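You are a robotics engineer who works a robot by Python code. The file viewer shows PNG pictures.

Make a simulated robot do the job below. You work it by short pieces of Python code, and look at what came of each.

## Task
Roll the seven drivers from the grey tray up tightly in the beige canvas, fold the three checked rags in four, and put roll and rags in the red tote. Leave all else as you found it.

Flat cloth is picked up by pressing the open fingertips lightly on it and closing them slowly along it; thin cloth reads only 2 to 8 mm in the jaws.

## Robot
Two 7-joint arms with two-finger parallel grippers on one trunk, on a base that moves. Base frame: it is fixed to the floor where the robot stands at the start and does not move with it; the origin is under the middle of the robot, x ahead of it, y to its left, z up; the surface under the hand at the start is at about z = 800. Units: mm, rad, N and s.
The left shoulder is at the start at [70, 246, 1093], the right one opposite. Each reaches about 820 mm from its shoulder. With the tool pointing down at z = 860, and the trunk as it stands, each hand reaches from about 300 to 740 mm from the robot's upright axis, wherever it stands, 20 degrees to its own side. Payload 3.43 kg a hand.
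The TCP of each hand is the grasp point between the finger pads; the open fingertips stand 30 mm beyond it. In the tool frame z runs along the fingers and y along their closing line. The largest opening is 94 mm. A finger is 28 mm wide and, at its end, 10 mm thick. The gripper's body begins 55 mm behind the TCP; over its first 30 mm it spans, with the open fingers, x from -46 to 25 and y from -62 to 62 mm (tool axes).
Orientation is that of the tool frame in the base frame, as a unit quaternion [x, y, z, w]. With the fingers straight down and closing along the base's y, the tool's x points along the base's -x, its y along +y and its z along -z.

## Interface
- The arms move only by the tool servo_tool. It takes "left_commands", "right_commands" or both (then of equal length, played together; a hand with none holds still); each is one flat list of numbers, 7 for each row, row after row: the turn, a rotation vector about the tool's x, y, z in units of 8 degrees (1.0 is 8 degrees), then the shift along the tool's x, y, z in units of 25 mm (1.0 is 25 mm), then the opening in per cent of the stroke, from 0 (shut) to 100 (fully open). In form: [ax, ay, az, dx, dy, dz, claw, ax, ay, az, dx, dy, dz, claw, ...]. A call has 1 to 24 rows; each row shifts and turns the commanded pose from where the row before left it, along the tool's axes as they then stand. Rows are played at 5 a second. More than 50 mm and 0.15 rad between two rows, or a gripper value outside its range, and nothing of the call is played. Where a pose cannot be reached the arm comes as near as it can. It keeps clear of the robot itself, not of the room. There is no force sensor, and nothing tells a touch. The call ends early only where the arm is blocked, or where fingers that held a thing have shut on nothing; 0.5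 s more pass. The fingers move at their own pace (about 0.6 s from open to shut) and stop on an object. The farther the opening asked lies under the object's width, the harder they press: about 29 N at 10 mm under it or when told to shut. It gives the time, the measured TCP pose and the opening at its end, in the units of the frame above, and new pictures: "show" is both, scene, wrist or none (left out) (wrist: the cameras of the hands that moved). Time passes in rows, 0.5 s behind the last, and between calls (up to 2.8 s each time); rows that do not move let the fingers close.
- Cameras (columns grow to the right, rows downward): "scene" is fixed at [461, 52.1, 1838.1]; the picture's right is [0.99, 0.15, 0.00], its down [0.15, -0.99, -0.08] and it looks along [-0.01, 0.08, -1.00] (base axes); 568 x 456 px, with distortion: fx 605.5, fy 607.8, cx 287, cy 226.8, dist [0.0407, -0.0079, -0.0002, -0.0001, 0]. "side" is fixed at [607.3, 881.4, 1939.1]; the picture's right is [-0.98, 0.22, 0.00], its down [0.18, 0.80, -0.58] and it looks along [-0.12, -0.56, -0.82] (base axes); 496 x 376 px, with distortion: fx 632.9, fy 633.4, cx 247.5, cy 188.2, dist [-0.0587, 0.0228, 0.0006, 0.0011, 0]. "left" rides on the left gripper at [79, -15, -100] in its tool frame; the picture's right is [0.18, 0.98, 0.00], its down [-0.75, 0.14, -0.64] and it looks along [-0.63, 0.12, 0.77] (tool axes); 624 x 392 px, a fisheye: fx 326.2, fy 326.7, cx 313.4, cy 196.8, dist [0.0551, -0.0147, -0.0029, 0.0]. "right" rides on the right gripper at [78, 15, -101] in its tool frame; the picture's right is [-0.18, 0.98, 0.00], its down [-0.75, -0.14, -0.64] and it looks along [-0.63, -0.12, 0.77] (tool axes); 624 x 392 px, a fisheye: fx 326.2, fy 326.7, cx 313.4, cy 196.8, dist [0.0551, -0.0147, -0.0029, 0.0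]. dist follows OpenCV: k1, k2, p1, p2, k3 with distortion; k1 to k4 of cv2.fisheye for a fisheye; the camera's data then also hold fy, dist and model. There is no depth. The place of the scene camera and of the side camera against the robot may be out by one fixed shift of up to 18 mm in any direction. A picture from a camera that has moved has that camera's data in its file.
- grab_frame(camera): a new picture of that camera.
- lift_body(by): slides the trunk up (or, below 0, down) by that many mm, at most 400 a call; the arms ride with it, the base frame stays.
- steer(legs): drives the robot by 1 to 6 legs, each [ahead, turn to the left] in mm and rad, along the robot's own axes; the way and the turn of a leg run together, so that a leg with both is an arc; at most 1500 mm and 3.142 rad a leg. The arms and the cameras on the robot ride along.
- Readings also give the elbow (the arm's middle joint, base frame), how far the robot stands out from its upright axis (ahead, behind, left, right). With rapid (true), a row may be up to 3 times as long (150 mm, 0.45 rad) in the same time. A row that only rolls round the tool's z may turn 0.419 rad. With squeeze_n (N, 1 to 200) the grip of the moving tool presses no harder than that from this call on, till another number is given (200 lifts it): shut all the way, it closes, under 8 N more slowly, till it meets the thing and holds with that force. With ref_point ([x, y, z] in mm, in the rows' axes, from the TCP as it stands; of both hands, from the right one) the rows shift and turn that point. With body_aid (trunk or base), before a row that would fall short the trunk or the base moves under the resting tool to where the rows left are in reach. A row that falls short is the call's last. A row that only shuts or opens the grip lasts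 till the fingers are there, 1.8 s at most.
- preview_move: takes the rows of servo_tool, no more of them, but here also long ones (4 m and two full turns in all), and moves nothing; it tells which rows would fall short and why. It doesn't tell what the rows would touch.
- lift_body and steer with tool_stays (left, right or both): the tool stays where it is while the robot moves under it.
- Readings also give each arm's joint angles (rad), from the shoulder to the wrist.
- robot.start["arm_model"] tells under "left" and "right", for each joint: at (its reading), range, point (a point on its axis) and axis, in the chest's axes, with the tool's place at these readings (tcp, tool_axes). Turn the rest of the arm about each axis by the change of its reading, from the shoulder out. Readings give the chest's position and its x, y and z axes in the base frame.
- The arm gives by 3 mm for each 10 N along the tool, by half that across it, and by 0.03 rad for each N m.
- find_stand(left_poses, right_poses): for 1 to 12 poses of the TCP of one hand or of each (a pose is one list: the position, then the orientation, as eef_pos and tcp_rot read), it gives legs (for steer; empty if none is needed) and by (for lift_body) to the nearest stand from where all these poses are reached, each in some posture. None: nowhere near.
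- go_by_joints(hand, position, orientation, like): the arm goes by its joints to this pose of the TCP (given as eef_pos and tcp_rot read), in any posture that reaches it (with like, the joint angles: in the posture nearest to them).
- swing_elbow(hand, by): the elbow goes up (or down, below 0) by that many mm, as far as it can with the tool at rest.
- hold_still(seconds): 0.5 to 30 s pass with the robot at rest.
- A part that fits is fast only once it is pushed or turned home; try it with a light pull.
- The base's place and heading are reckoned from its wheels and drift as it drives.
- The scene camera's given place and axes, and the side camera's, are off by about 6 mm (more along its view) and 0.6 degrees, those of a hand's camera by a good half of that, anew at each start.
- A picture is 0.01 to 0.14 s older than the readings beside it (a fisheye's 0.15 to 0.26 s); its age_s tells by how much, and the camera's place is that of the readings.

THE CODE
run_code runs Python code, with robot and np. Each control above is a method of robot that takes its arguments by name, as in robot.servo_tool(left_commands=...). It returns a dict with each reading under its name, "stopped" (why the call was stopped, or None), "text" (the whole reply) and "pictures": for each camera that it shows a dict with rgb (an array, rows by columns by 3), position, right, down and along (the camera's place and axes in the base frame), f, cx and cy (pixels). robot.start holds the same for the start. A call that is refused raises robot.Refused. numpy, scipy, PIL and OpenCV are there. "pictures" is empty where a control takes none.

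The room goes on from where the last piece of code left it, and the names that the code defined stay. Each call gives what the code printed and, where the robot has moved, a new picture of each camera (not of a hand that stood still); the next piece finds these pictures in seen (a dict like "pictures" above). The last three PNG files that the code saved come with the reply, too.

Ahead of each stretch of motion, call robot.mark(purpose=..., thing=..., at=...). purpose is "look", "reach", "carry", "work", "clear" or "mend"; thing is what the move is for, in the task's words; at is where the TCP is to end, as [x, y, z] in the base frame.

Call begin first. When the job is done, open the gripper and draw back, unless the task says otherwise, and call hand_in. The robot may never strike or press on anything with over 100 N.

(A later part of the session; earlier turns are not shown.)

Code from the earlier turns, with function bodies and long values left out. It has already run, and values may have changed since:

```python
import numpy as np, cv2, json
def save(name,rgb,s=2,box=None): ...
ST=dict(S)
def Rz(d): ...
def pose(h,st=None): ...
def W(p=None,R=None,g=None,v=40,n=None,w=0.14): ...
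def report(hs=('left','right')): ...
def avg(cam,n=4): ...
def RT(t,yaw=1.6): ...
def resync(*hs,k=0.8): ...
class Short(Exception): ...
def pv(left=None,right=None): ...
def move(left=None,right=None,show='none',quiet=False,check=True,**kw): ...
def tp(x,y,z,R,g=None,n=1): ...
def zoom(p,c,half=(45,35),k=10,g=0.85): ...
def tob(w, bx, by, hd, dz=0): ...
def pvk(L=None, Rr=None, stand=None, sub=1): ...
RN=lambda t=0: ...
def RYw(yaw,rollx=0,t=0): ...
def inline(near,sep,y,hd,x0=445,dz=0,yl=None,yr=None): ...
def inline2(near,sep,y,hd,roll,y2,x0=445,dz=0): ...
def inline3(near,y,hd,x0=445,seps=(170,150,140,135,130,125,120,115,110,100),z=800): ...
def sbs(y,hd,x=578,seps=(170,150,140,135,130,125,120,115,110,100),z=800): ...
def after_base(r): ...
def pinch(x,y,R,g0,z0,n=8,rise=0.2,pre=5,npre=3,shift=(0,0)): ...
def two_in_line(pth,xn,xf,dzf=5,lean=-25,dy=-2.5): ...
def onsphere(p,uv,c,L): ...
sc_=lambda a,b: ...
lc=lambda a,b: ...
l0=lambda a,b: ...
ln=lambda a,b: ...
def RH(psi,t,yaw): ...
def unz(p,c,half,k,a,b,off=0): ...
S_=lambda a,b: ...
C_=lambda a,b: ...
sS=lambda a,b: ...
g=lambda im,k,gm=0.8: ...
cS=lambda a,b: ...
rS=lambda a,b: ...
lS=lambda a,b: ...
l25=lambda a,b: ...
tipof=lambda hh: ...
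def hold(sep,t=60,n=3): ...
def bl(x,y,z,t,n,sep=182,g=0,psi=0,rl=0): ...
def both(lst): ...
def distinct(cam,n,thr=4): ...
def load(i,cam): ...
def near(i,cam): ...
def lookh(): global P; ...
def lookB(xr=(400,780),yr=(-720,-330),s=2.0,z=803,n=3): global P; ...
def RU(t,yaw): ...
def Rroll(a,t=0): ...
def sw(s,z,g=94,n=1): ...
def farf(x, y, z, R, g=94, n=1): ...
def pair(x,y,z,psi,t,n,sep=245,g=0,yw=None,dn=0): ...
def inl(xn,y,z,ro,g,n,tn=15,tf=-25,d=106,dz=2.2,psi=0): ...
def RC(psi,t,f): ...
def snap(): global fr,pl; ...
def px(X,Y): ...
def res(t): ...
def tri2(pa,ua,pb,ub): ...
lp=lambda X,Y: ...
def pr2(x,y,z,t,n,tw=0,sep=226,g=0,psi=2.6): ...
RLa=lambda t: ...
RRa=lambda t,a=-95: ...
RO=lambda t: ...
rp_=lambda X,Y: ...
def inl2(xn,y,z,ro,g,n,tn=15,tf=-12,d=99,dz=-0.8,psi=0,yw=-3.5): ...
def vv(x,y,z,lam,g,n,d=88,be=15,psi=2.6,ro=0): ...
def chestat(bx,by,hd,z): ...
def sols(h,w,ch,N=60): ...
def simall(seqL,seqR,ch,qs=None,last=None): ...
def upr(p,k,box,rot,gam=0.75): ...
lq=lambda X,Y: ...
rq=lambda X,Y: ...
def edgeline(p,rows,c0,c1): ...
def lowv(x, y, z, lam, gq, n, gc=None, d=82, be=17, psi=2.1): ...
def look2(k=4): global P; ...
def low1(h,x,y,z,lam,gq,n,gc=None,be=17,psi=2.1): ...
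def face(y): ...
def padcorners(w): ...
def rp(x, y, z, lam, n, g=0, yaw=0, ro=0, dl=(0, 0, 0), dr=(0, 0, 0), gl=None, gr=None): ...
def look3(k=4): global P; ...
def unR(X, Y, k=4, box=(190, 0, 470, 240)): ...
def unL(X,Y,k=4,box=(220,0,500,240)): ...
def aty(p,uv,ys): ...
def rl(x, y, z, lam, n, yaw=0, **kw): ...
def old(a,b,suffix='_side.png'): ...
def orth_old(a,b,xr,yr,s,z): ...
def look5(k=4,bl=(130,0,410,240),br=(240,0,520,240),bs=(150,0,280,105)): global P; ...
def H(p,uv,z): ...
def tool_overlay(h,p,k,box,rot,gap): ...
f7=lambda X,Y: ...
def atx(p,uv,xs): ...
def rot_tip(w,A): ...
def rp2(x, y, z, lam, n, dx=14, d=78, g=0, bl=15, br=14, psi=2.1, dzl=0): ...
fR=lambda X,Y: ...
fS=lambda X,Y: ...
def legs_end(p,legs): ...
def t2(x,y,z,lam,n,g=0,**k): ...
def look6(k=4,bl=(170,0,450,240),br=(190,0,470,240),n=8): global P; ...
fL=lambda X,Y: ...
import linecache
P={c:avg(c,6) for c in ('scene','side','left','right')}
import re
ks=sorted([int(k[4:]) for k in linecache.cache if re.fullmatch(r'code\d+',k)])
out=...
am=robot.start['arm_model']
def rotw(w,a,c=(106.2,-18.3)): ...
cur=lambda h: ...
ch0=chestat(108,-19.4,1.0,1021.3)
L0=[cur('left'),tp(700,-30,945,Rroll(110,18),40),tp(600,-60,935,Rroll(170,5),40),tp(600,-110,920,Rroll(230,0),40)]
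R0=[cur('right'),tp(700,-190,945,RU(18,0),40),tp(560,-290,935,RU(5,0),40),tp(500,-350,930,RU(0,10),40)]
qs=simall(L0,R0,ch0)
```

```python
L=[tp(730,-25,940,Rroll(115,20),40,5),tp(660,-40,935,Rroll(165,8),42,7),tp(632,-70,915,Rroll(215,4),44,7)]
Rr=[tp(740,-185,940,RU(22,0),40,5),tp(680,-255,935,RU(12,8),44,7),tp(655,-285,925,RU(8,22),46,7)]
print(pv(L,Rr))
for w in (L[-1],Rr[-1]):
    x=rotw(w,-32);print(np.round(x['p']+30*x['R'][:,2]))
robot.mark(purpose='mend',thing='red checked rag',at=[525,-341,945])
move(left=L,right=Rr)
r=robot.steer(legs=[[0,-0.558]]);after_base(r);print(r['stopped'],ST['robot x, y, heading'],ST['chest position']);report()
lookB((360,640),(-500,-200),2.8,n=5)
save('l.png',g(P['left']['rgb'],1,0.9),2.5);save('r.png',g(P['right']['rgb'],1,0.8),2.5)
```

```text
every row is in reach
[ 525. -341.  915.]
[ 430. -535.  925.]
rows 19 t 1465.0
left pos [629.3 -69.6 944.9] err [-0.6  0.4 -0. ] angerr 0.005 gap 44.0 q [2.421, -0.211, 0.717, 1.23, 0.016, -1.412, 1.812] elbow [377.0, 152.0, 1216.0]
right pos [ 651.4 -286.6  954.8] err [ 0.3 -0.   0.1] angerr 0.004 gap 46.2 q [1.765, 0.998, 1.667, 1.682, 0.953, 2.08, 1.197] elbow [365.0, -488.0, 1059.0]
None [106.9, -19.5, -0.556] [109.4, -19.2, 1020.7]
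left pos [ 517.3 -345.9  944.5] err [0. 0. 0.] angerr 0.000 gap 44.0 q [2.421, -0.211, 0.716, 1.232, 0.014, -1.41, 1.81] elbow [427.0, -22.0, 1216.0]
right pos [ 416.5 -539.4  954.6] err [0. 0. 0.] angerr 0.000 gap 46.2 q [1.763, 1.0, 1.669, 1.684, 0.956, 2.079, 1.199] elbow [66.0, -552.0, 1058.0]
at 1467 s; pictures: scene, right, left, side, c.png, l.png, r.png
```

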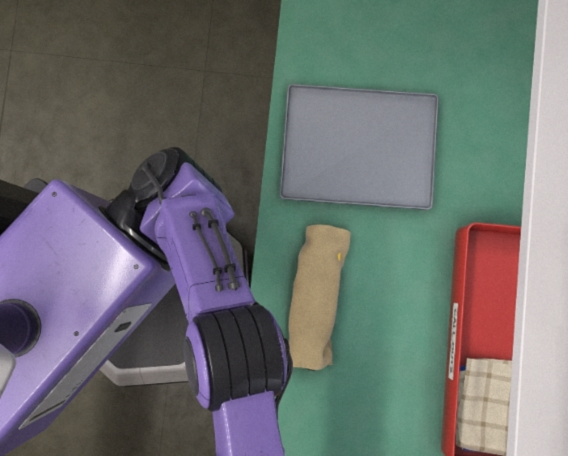

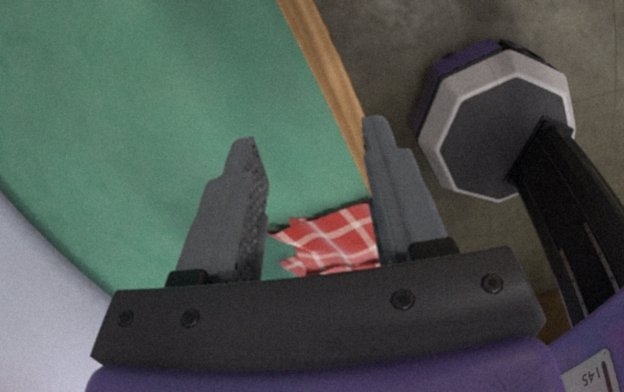

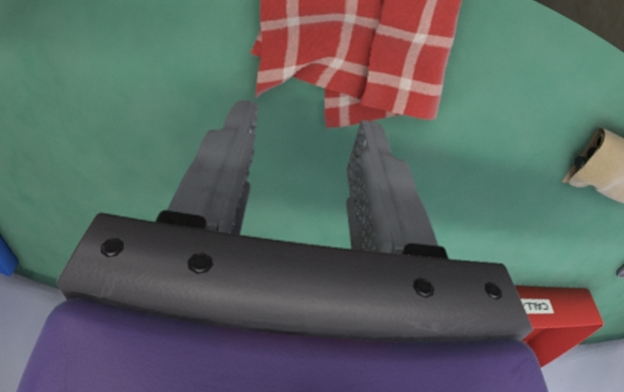

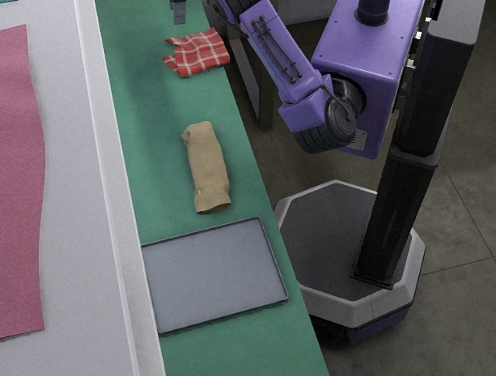

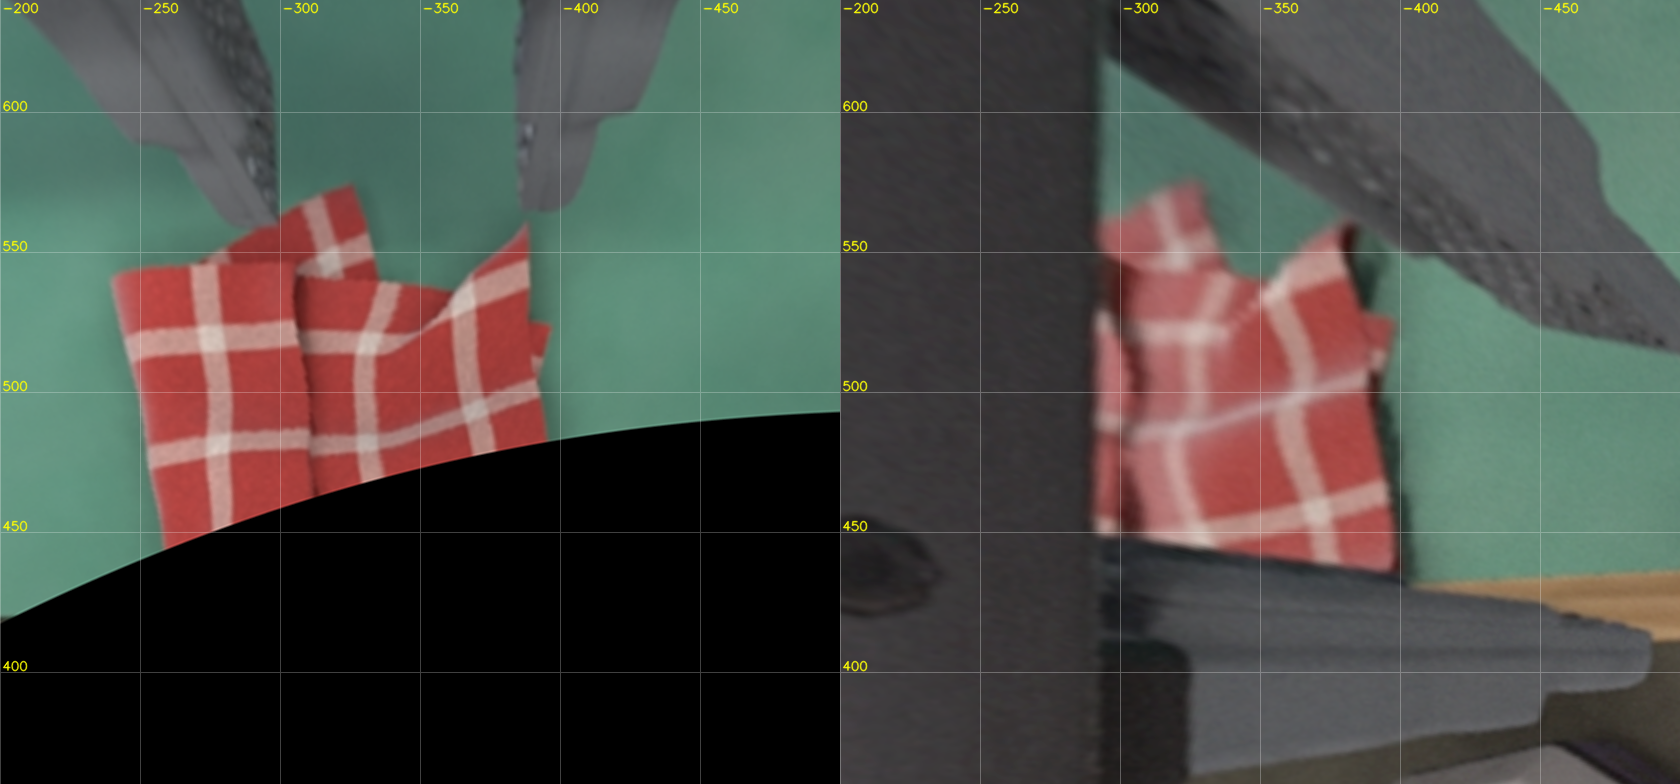

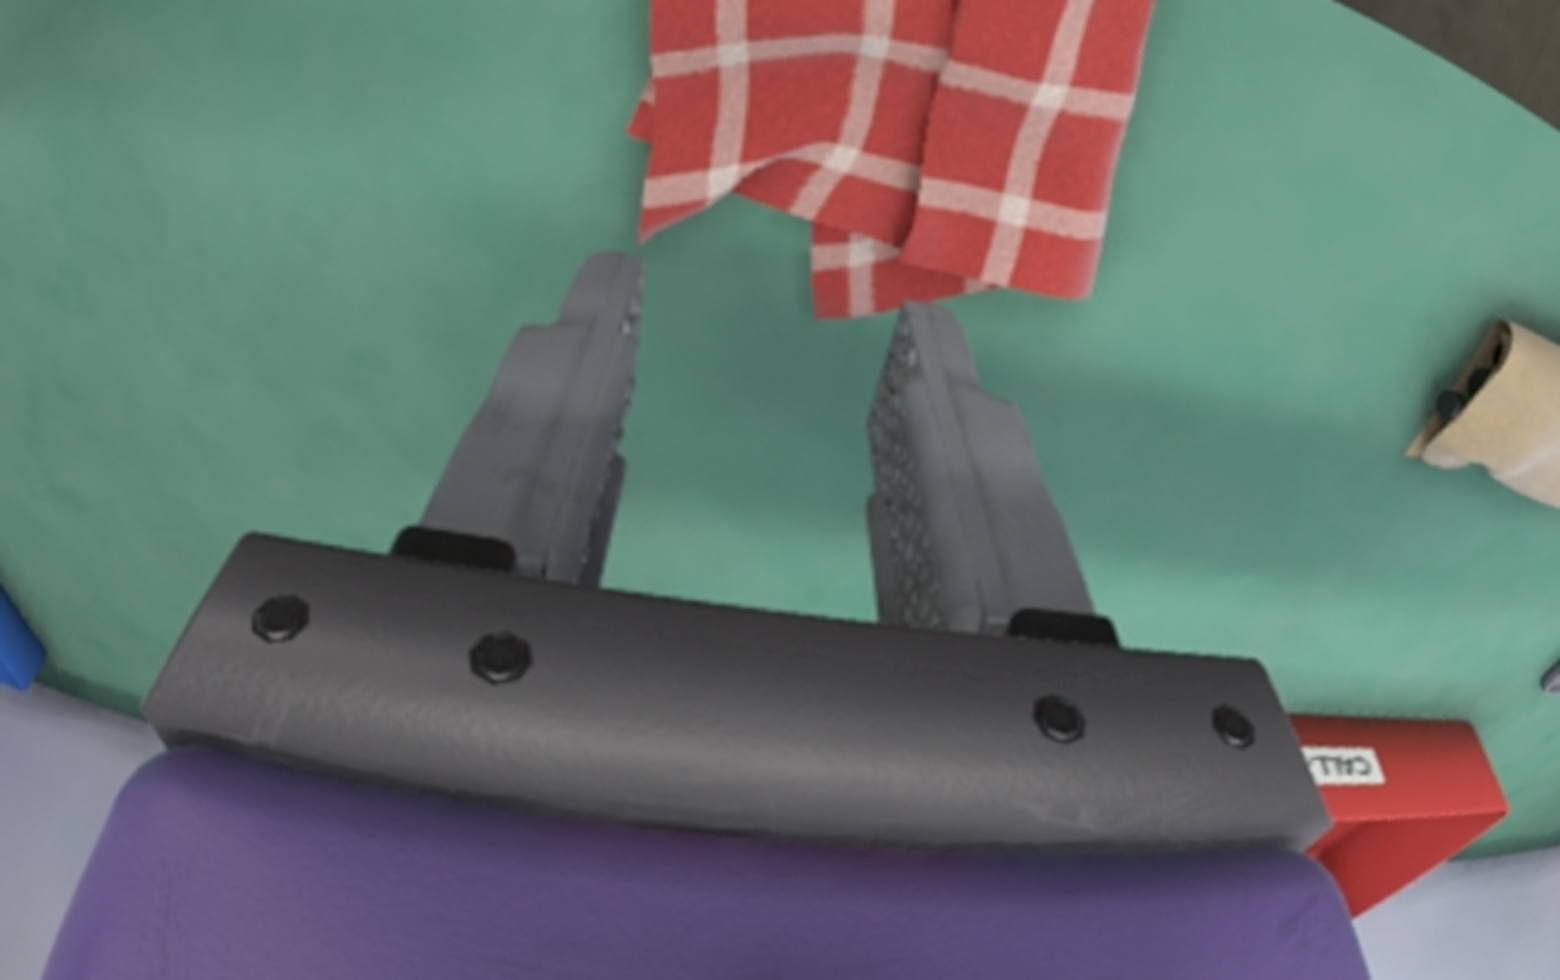

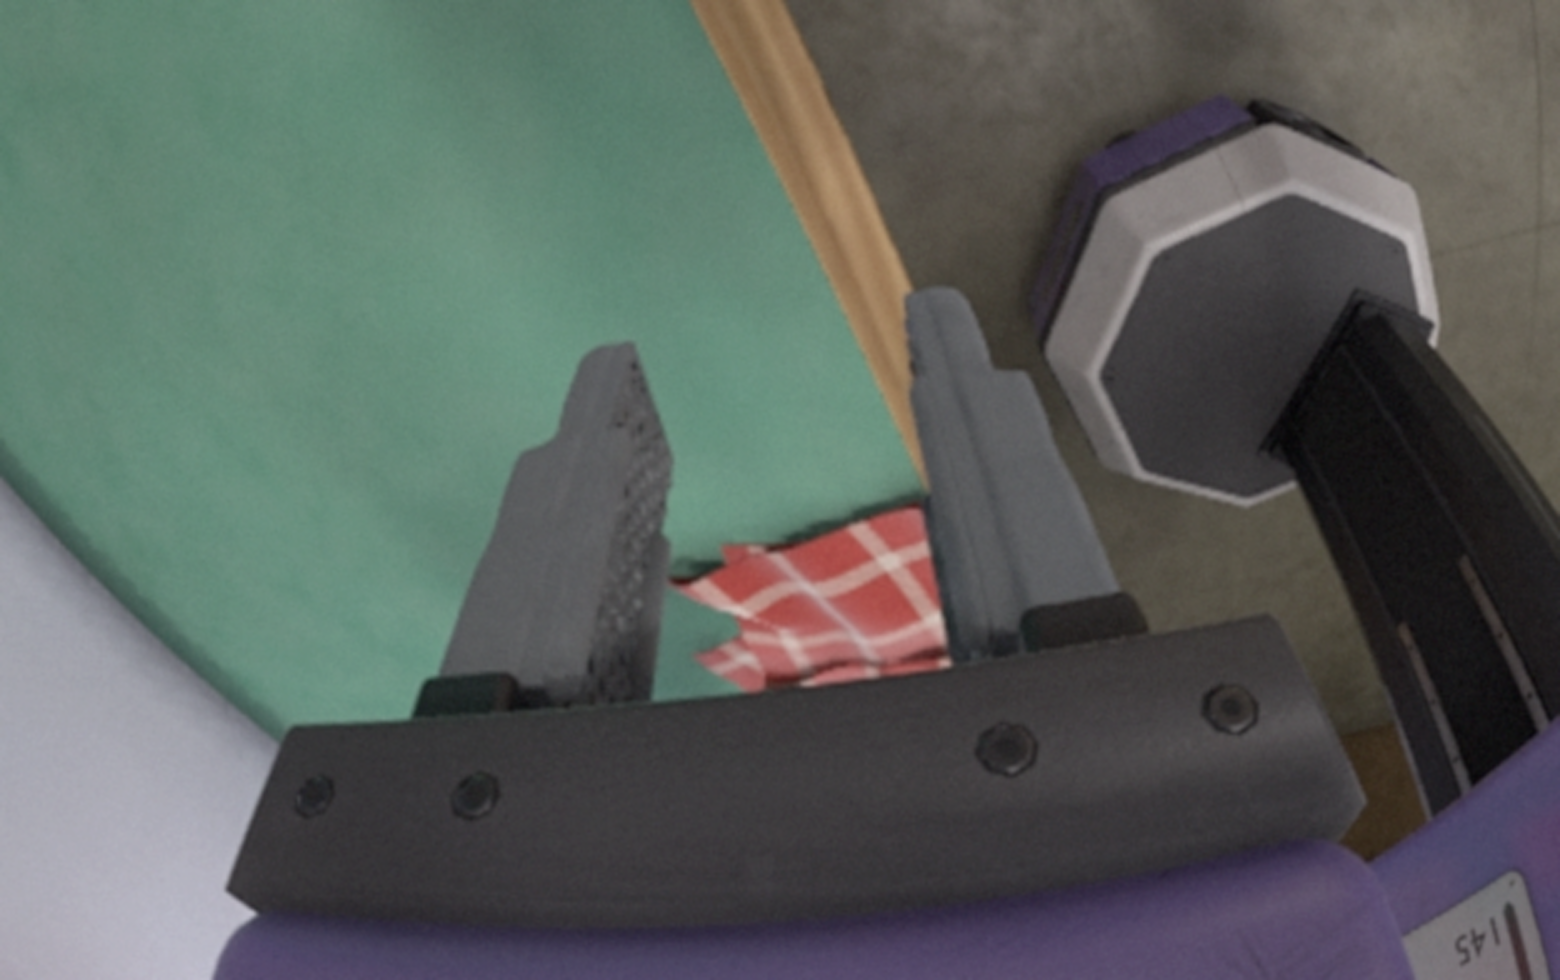

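```python
P={c:avg(c,10) for c in ('left','right','side')}
save('l.png',g(P['left']['rgb'],1,0.9),9,(230,10,400,140))
save('r.png',g(P['right']['rgb'],1,0.8),12,(255,190,385,285))
save('a.png',P['side']['rgb'],14,(150,15,240,90))
f=lambda u,v:(u/2.5-0.5,v/2.5-0.5)
print(tri2(P['left'],f(640,243),P['right'],f(672,582)),tri2(P['left'],f(720,182),P['right'],f(735,615)),tri2(P['left'],f(815,318),P['right'],f(697,657)),tri2(P['left'],f(628,135),P['right'],f(722,548)),tri2(P['left'],f(735,52),P['right'],f(800,582)))
```

```text
(array([ 556.3, -386.9,  808.4]), np.float64(1.6)) (array([ 530.4, -365.7,  814.4]), np.float64(2.6)) (array([ 574.5, -326.1,  802.1]), np.float64(0.1)) (array([ 525.3, -396.5,  802.7]), np.float64(1.8)) (array([ 495.6, -369.9,  805.2]), np.float64(6.8))
at 1467 s; pictures: l.png, r.png, a.png
```

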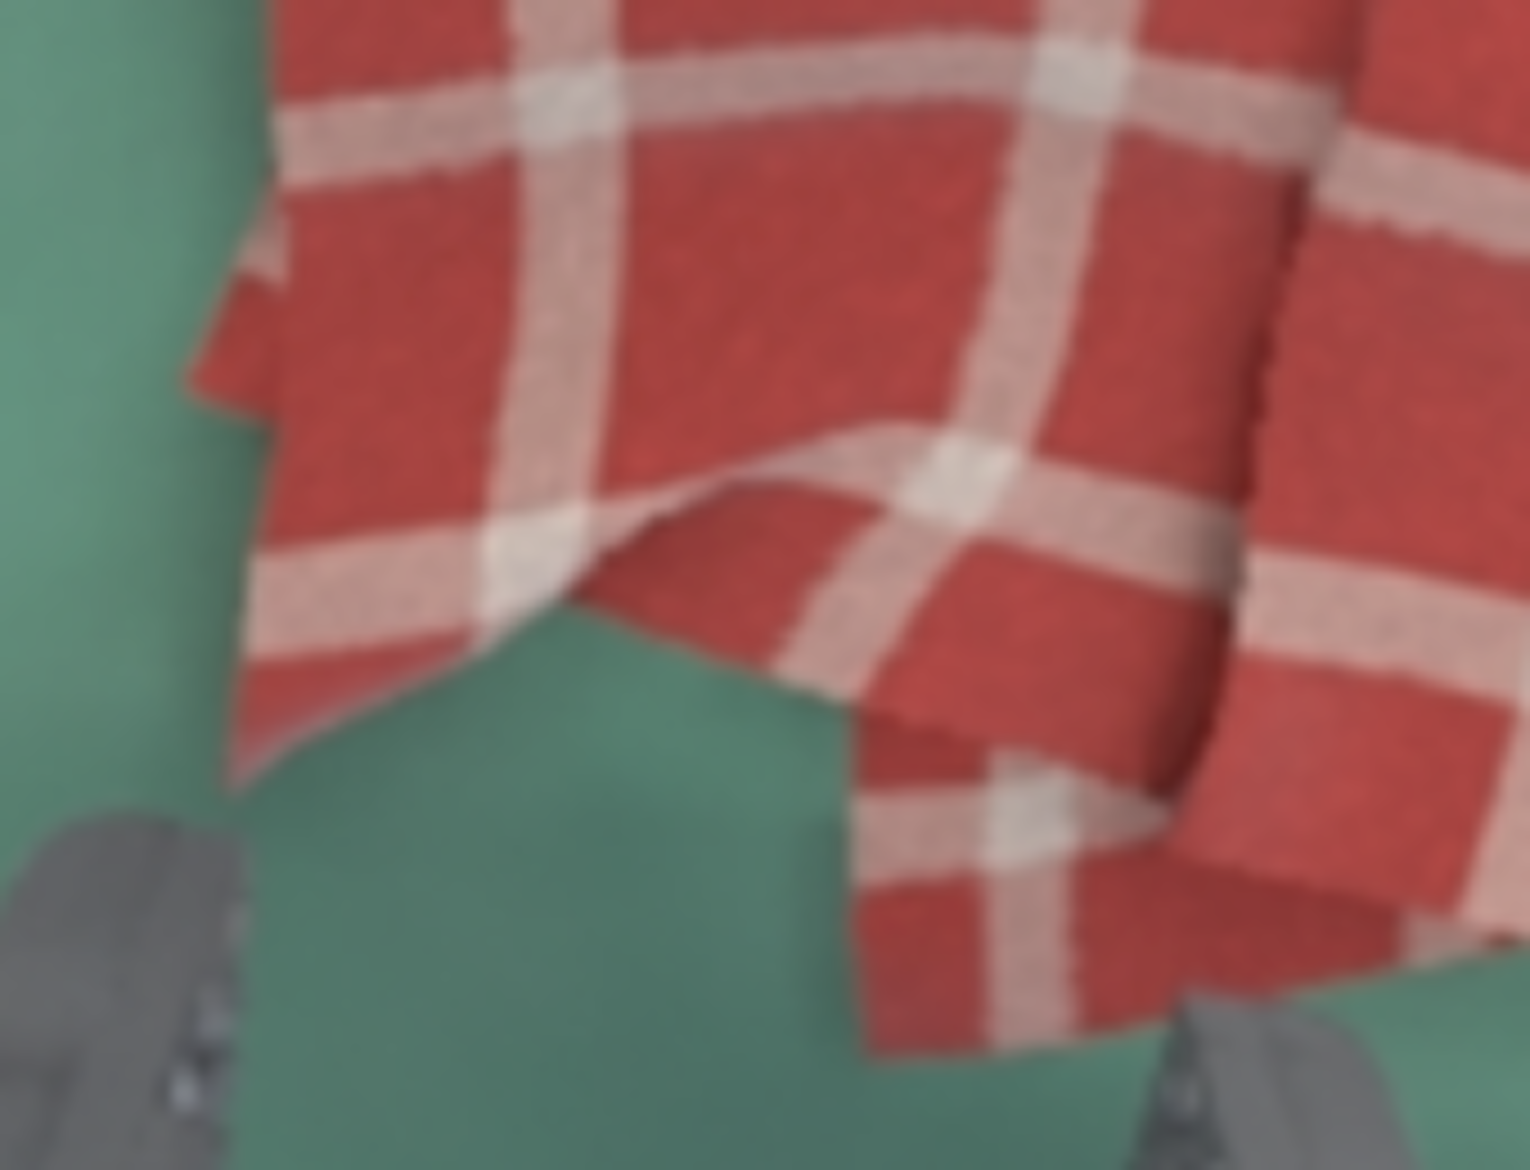

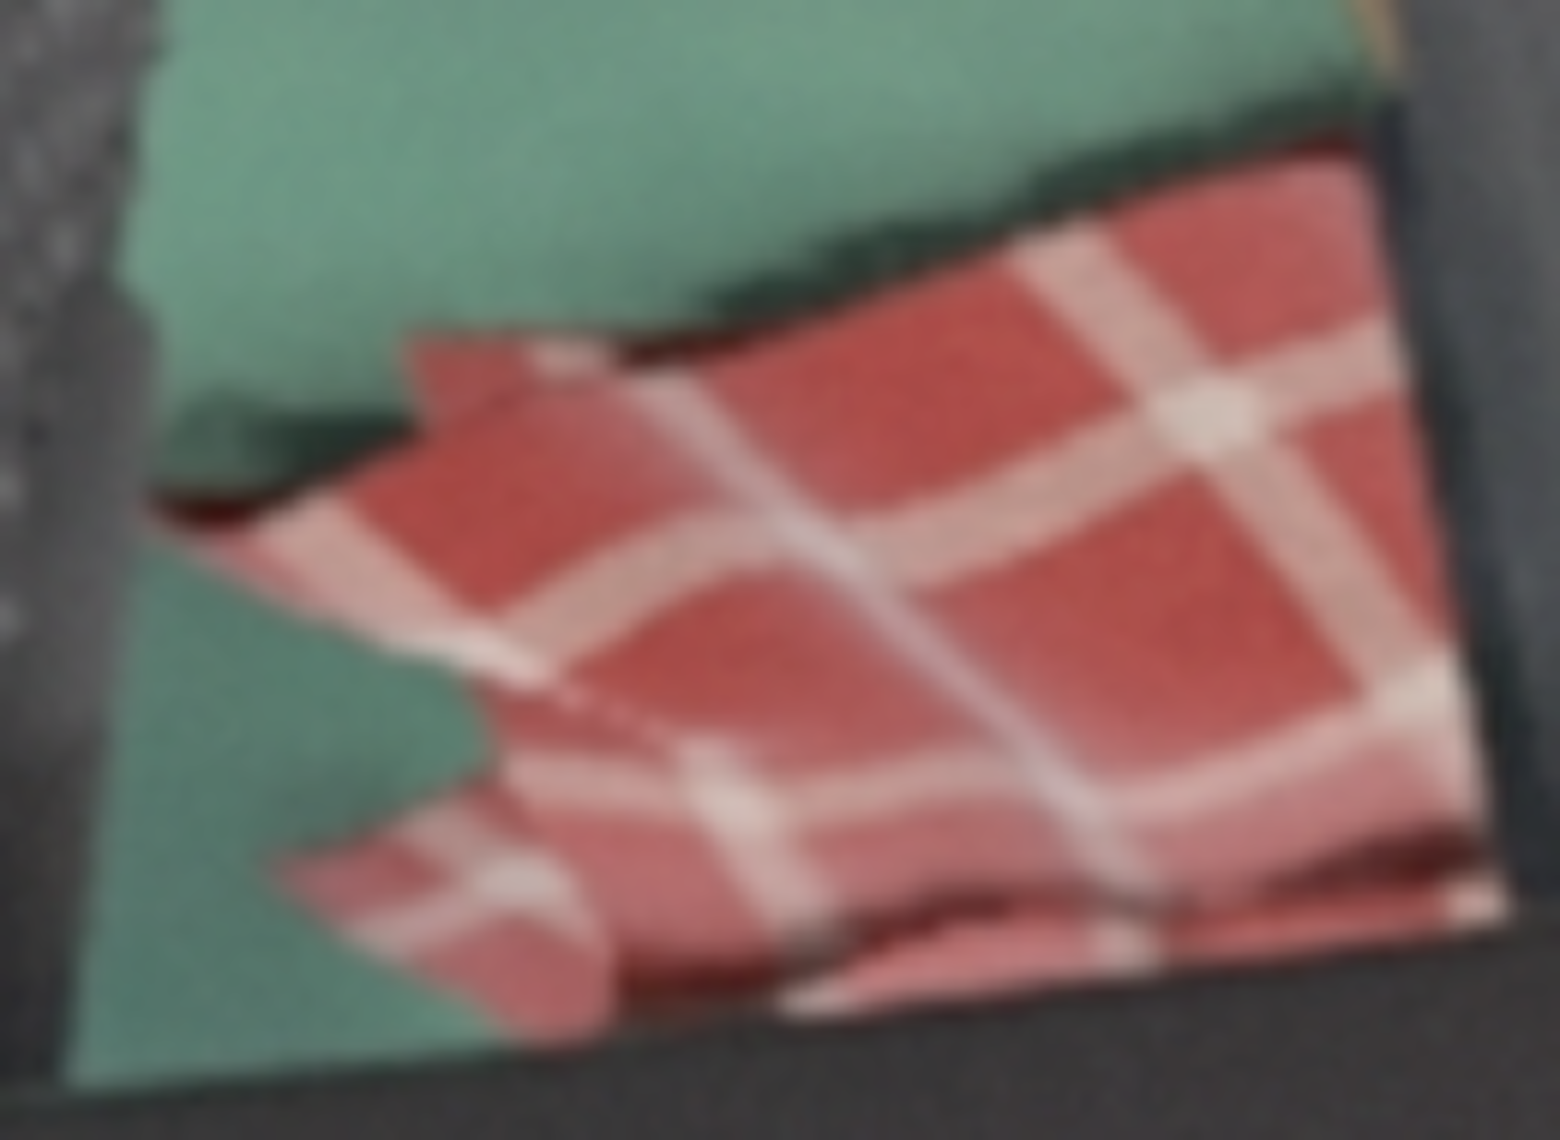

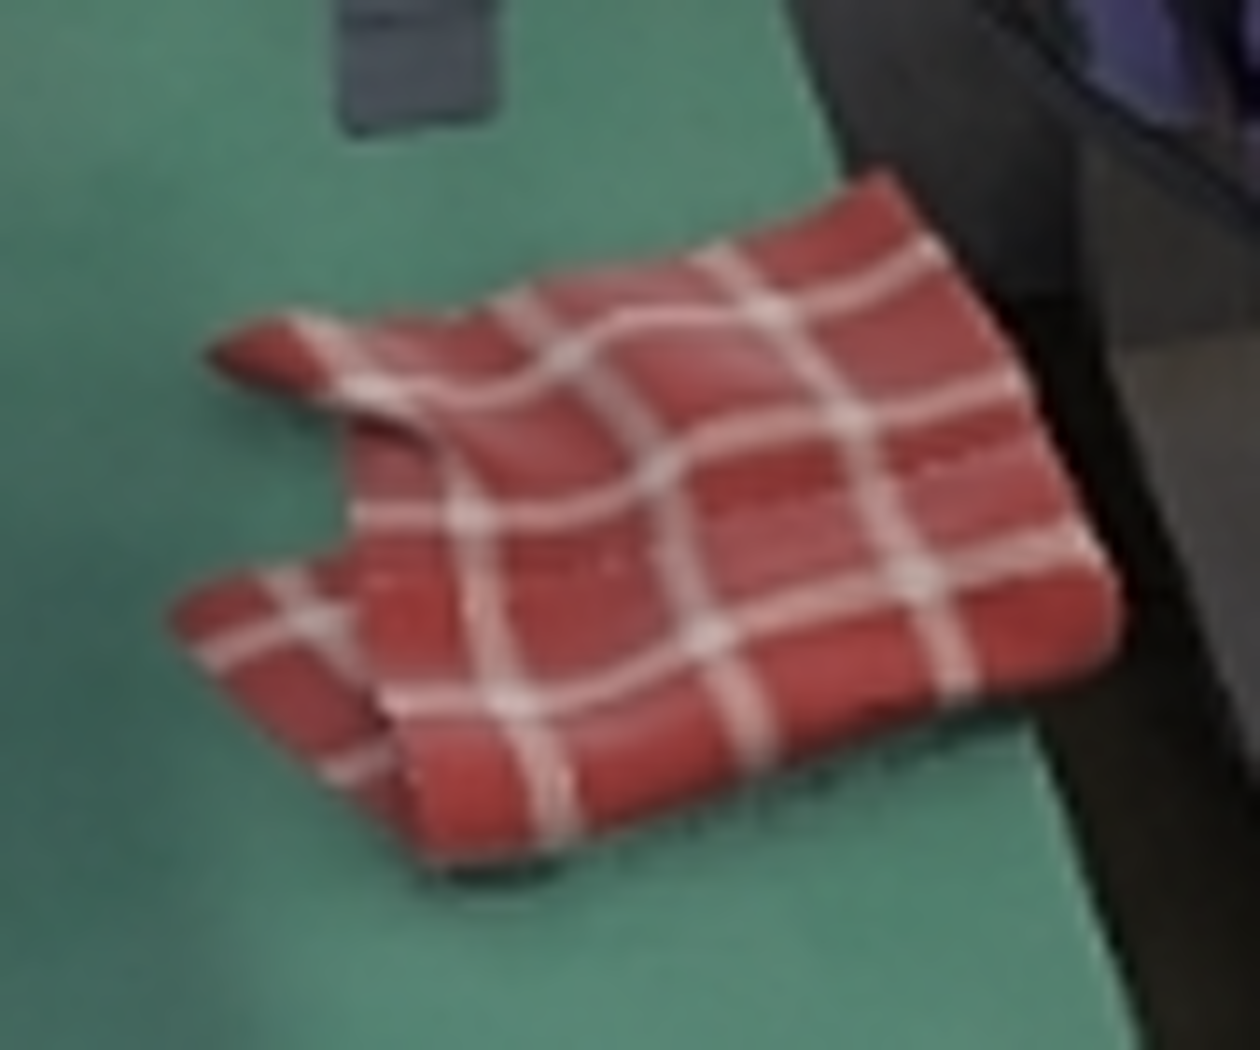

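```python
RD=Rroll(140,0)
L=[tp(538,-371,850,Rroll(146,1),35,5),tp(541,-374,818,RD,34,3)]
Rr=[tp(470,-520,880,RU(4,-8),46,8)]
print(pv(L,Rr))
robot.mark(purpose='mend',thing='red checked rag',at=[541,-374,834])
move(left=L,right=Rr);resync('left',k=0.8)
P={c:avg(c,6) for c in ('left','right')}
save('l.png',g(P['left']['rgb'],1,0.9),6,(200,50,430,220));save('r.png',g(P['right']['rgb'],1,0.8),6,(200,140,430,300));print(tipof('left'))
```

```text
every row is in reach
rows 8 t 1470.3
left pos [ 540.7 -374.2  847.8] err [-0.3 -0.2 -0.2] angerr 0.004 gap 33.9 q [2.049, -0.241, 0.778, 0.981, -0.206, -1.447, 1.121] elbow [468.0, -59.0, 1129.0]
right pos [ 466.8 -520.   910.4] err [-1.1 -0.3  0.5] angerr 0.002 gap 46.2 q [1.695, 0.812, 1.621, 1.525, 0.955, 2.021, 1.199] elbow [122.0, -542.0, 1050.0]
[ 540.81281297 -374.24092471  817.80024003]
at 1470 s; pictures: scene, right, left, side, l.png, r.png
```

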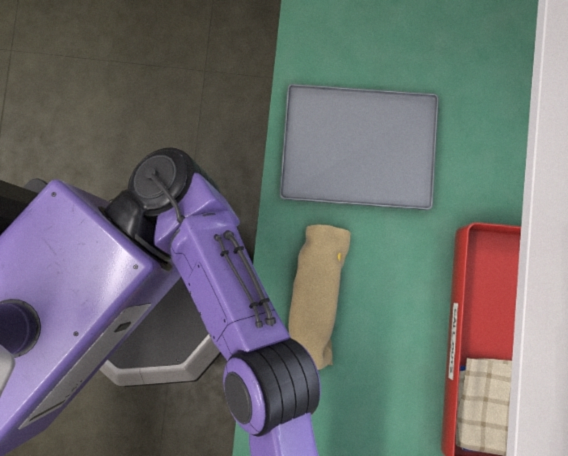

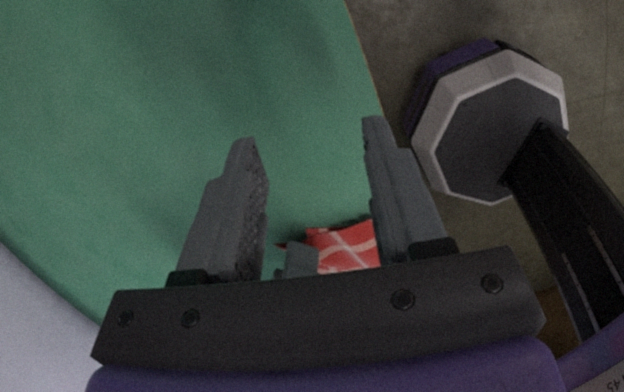

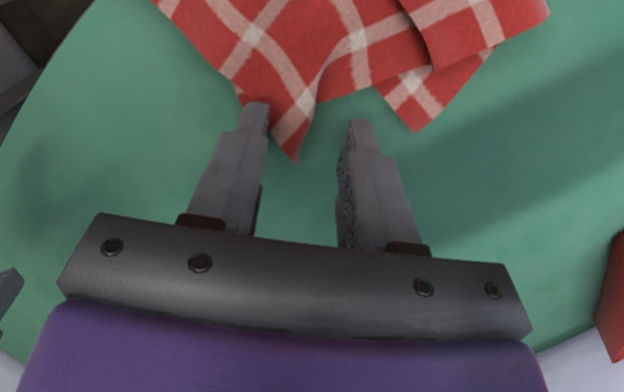

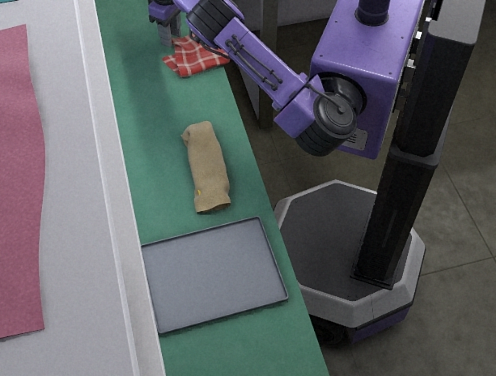

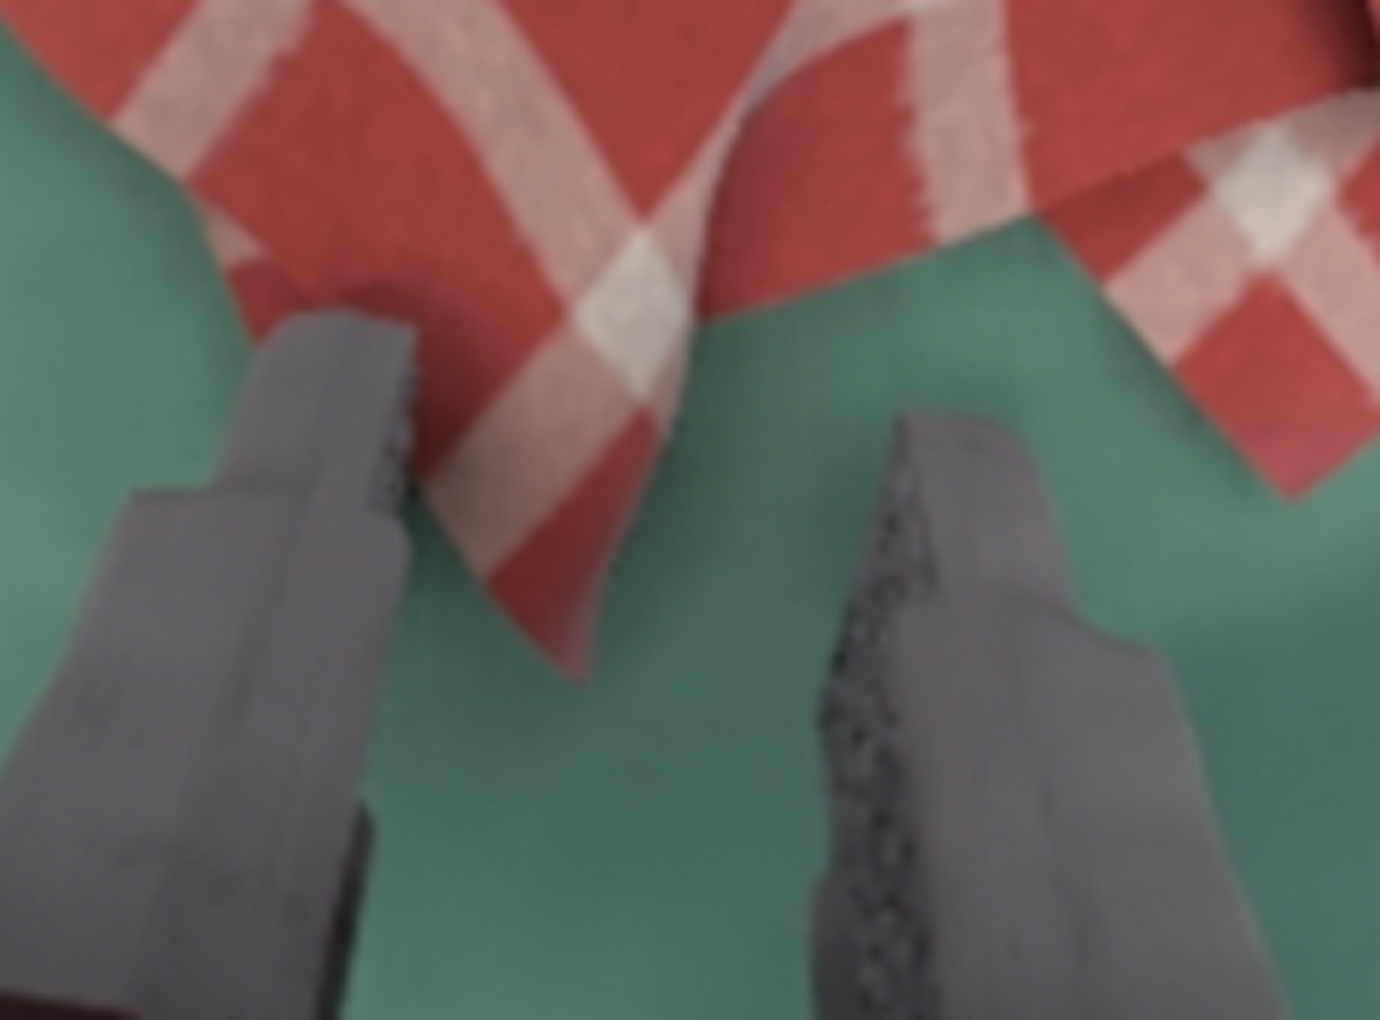

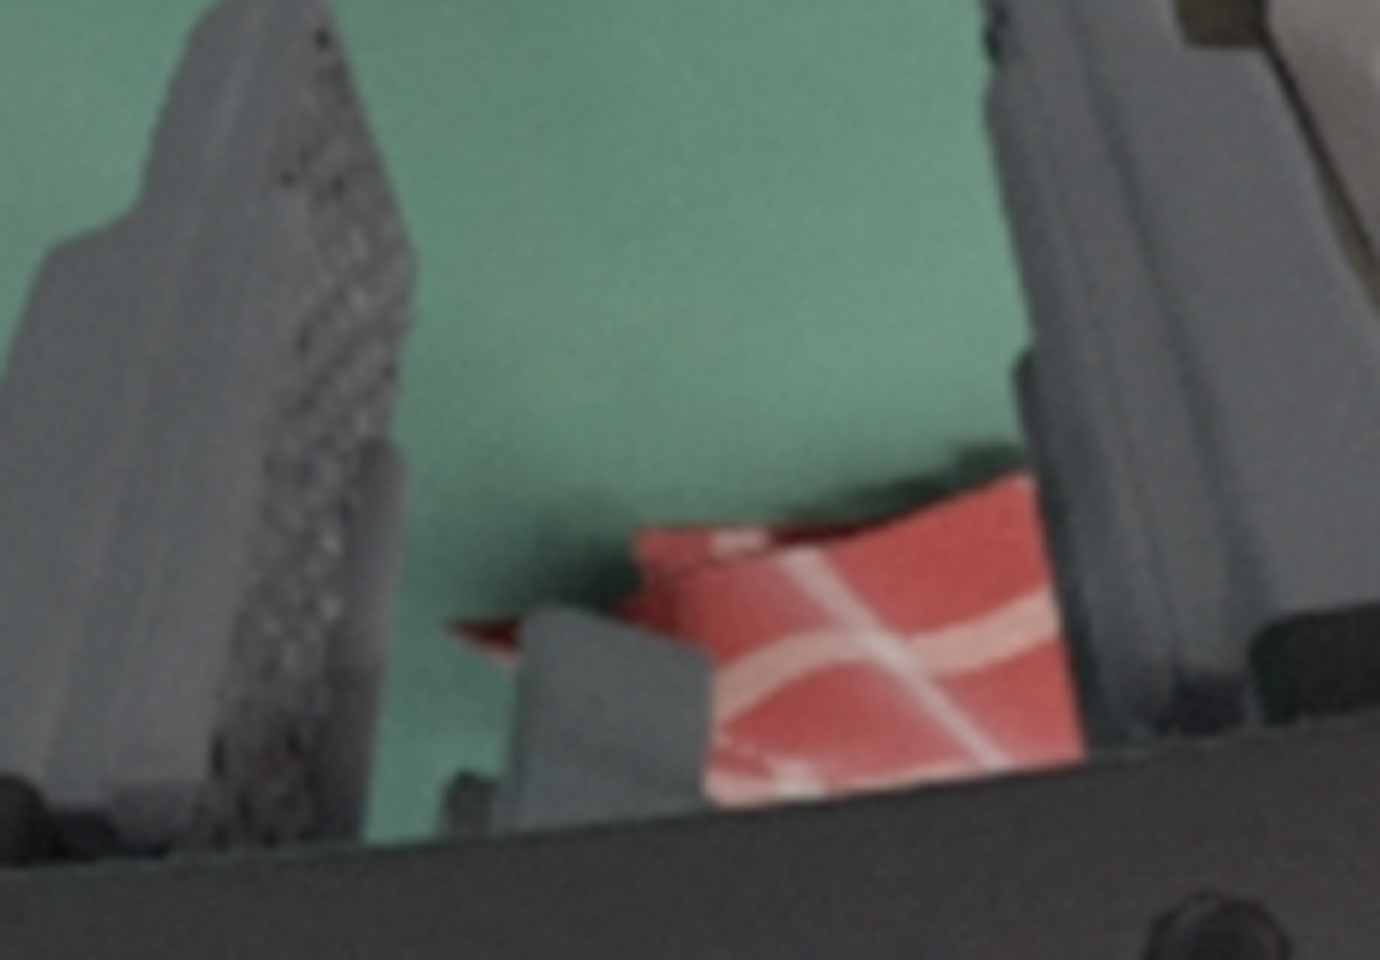

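```python
L=pinch(538.5,-372.5,RD,34,804.0,n=6,rise=0.3,pre=5,npre=2)
try: move(left=L)
except Short as e: print(e)
P={c:avg(c,6) for c in ('left','right')}
save('l.png',g(P['left']['rgb'],1,0.9),6,(200,50,430,220));save('r.png',g(P['right']['rgb'],1,0.8),6,(200,140,430,300));print(tipof('left'))
```

```text
rows 12 t 1483.4
left pos [ 538.9 -372.3  834.8] err [ 0.4  0.2 -0.2] angerr 0.004 gap 2.9 q [2.039, -0.243, 0.764, 1.0, -0.22, -1.41, 1.114] elbow [469.0, -60.0, 1126.0]
[ 538.97686134 -372.26397125  804.8001201 ]
at 1483 s; pictures: scene, left, side, l.png, r.png
```

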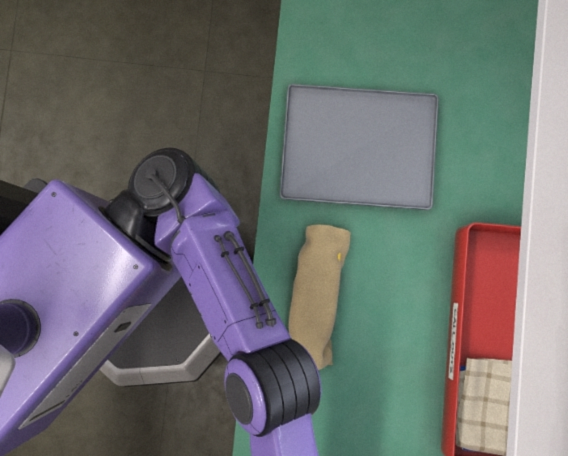

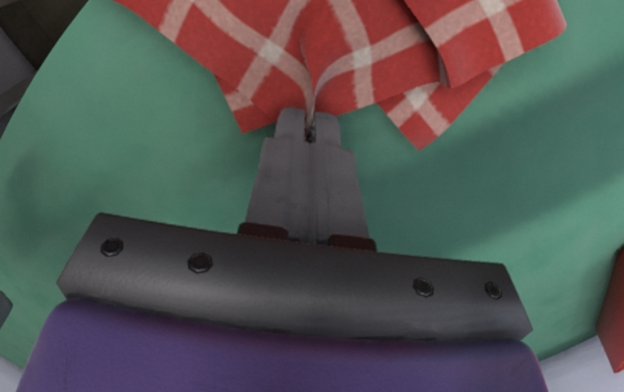

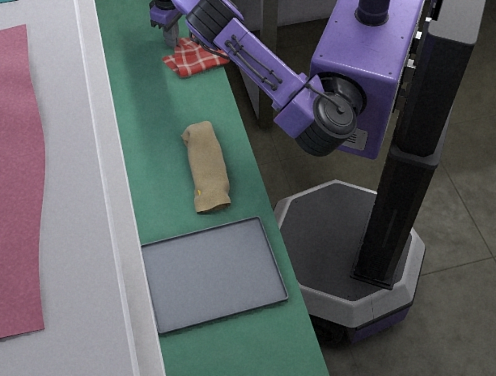

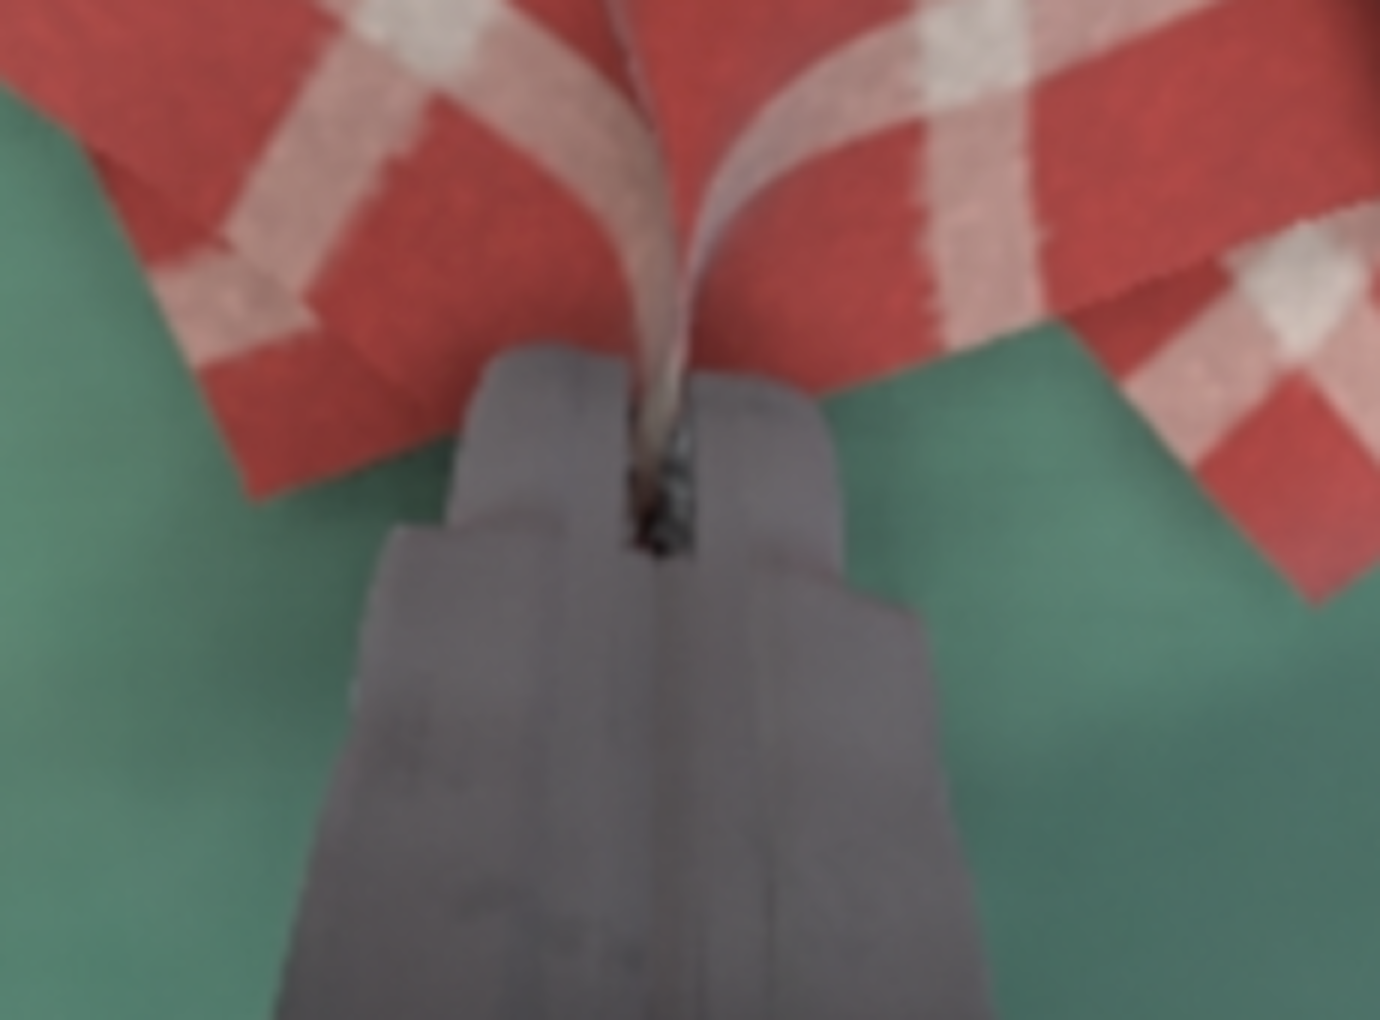

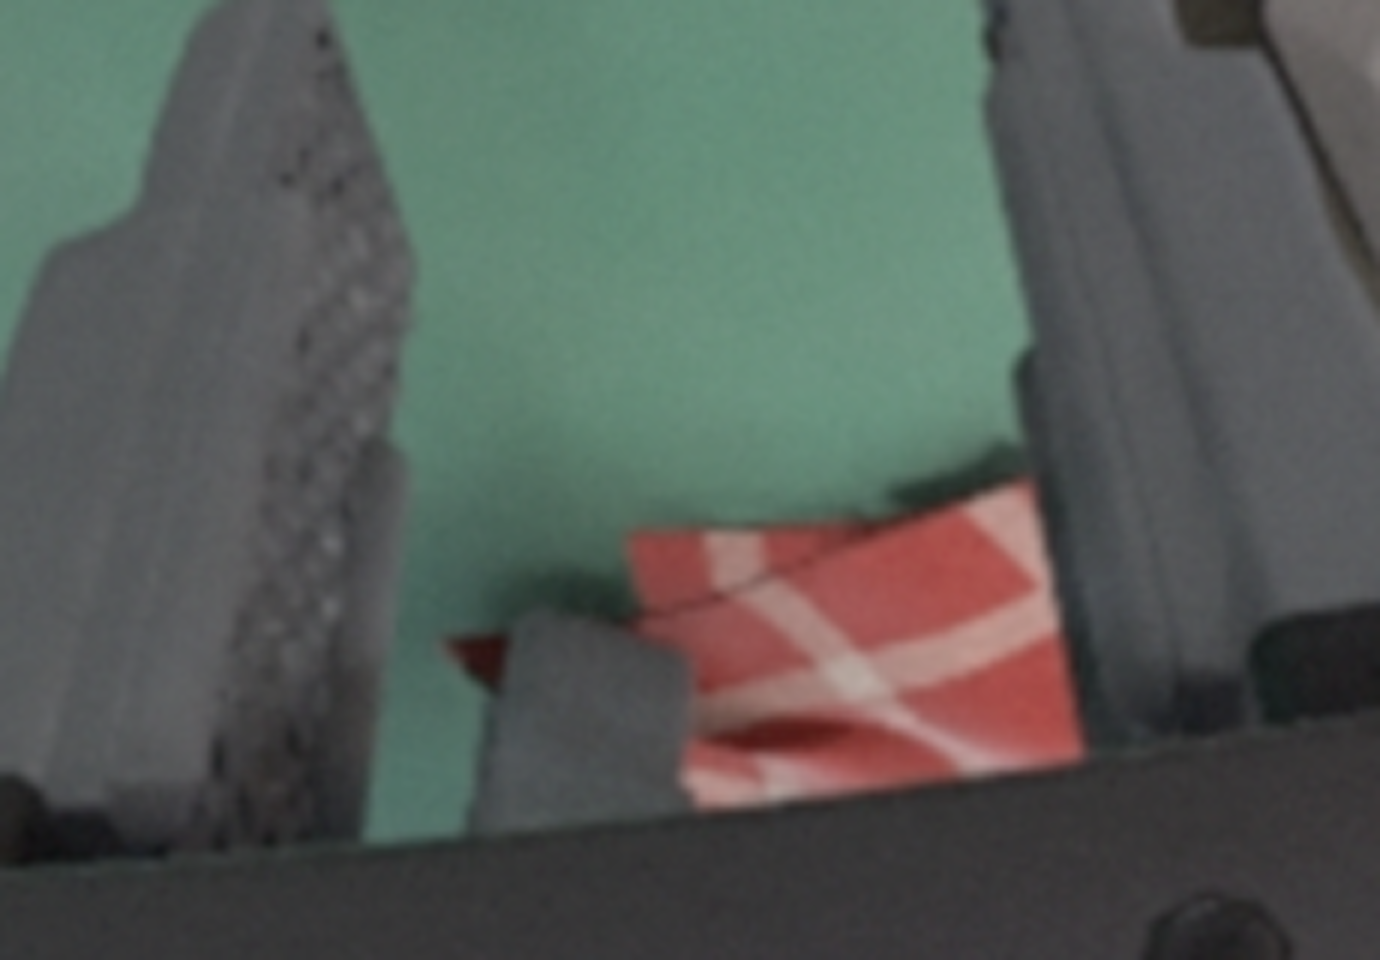

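```python
L=[tp(537,-368,835,Rroll(136,0),0,3),tp(538,-330,885,Rroll(112,0),0,4),tp(545,-245,915,Rroll(75,0),0,5),tp(556,-150,895,Rroll(35,0),0,6)]
Rr=[tp(480,-520,885,RU(4,-5),46,5),tp(520,-460,875,RU(2,8),46,6),tp(548,-375,860,RU(0,18),46,7)]
print(pv(L,Rr))
robot.mark(purpose='mend',thing='red checked rag',at=[556,-150,925])
try: move(left=L,right=Rr)
except Short as e: print(e)
lookB((400,660),(-440,-120),2.7,n=5)
save('r.png',g(P['right']['rgb'],1,0.8),2.5);save('a.png',P['side']['rgb'],9,(140,10,270,130))
```

```text
every row is in reach
rows 18 t 1487.6
left pos [ 557.  -149.5  925.2] err [1.  0.5 0.2] angerr 0.007 gap 2.9 q [2.22, 0.689, 1.122, 1.923, -0.599, -1.682, -0.379] elbow [555.0, 185.0, 1156.0]
right pos [ 547.4 -375.3  890.9] err [-0.6 -0.3  0.9] angerr 0.004 gap 46.2 q [1.693, 0.386, 1.571, 1.356, 1.002, 2.007, 1.005] elbow [229.0, -482.0, 1055.0]
at 1488 s; pictures: scene, right, left, side, c.png, r.png, a.png
```

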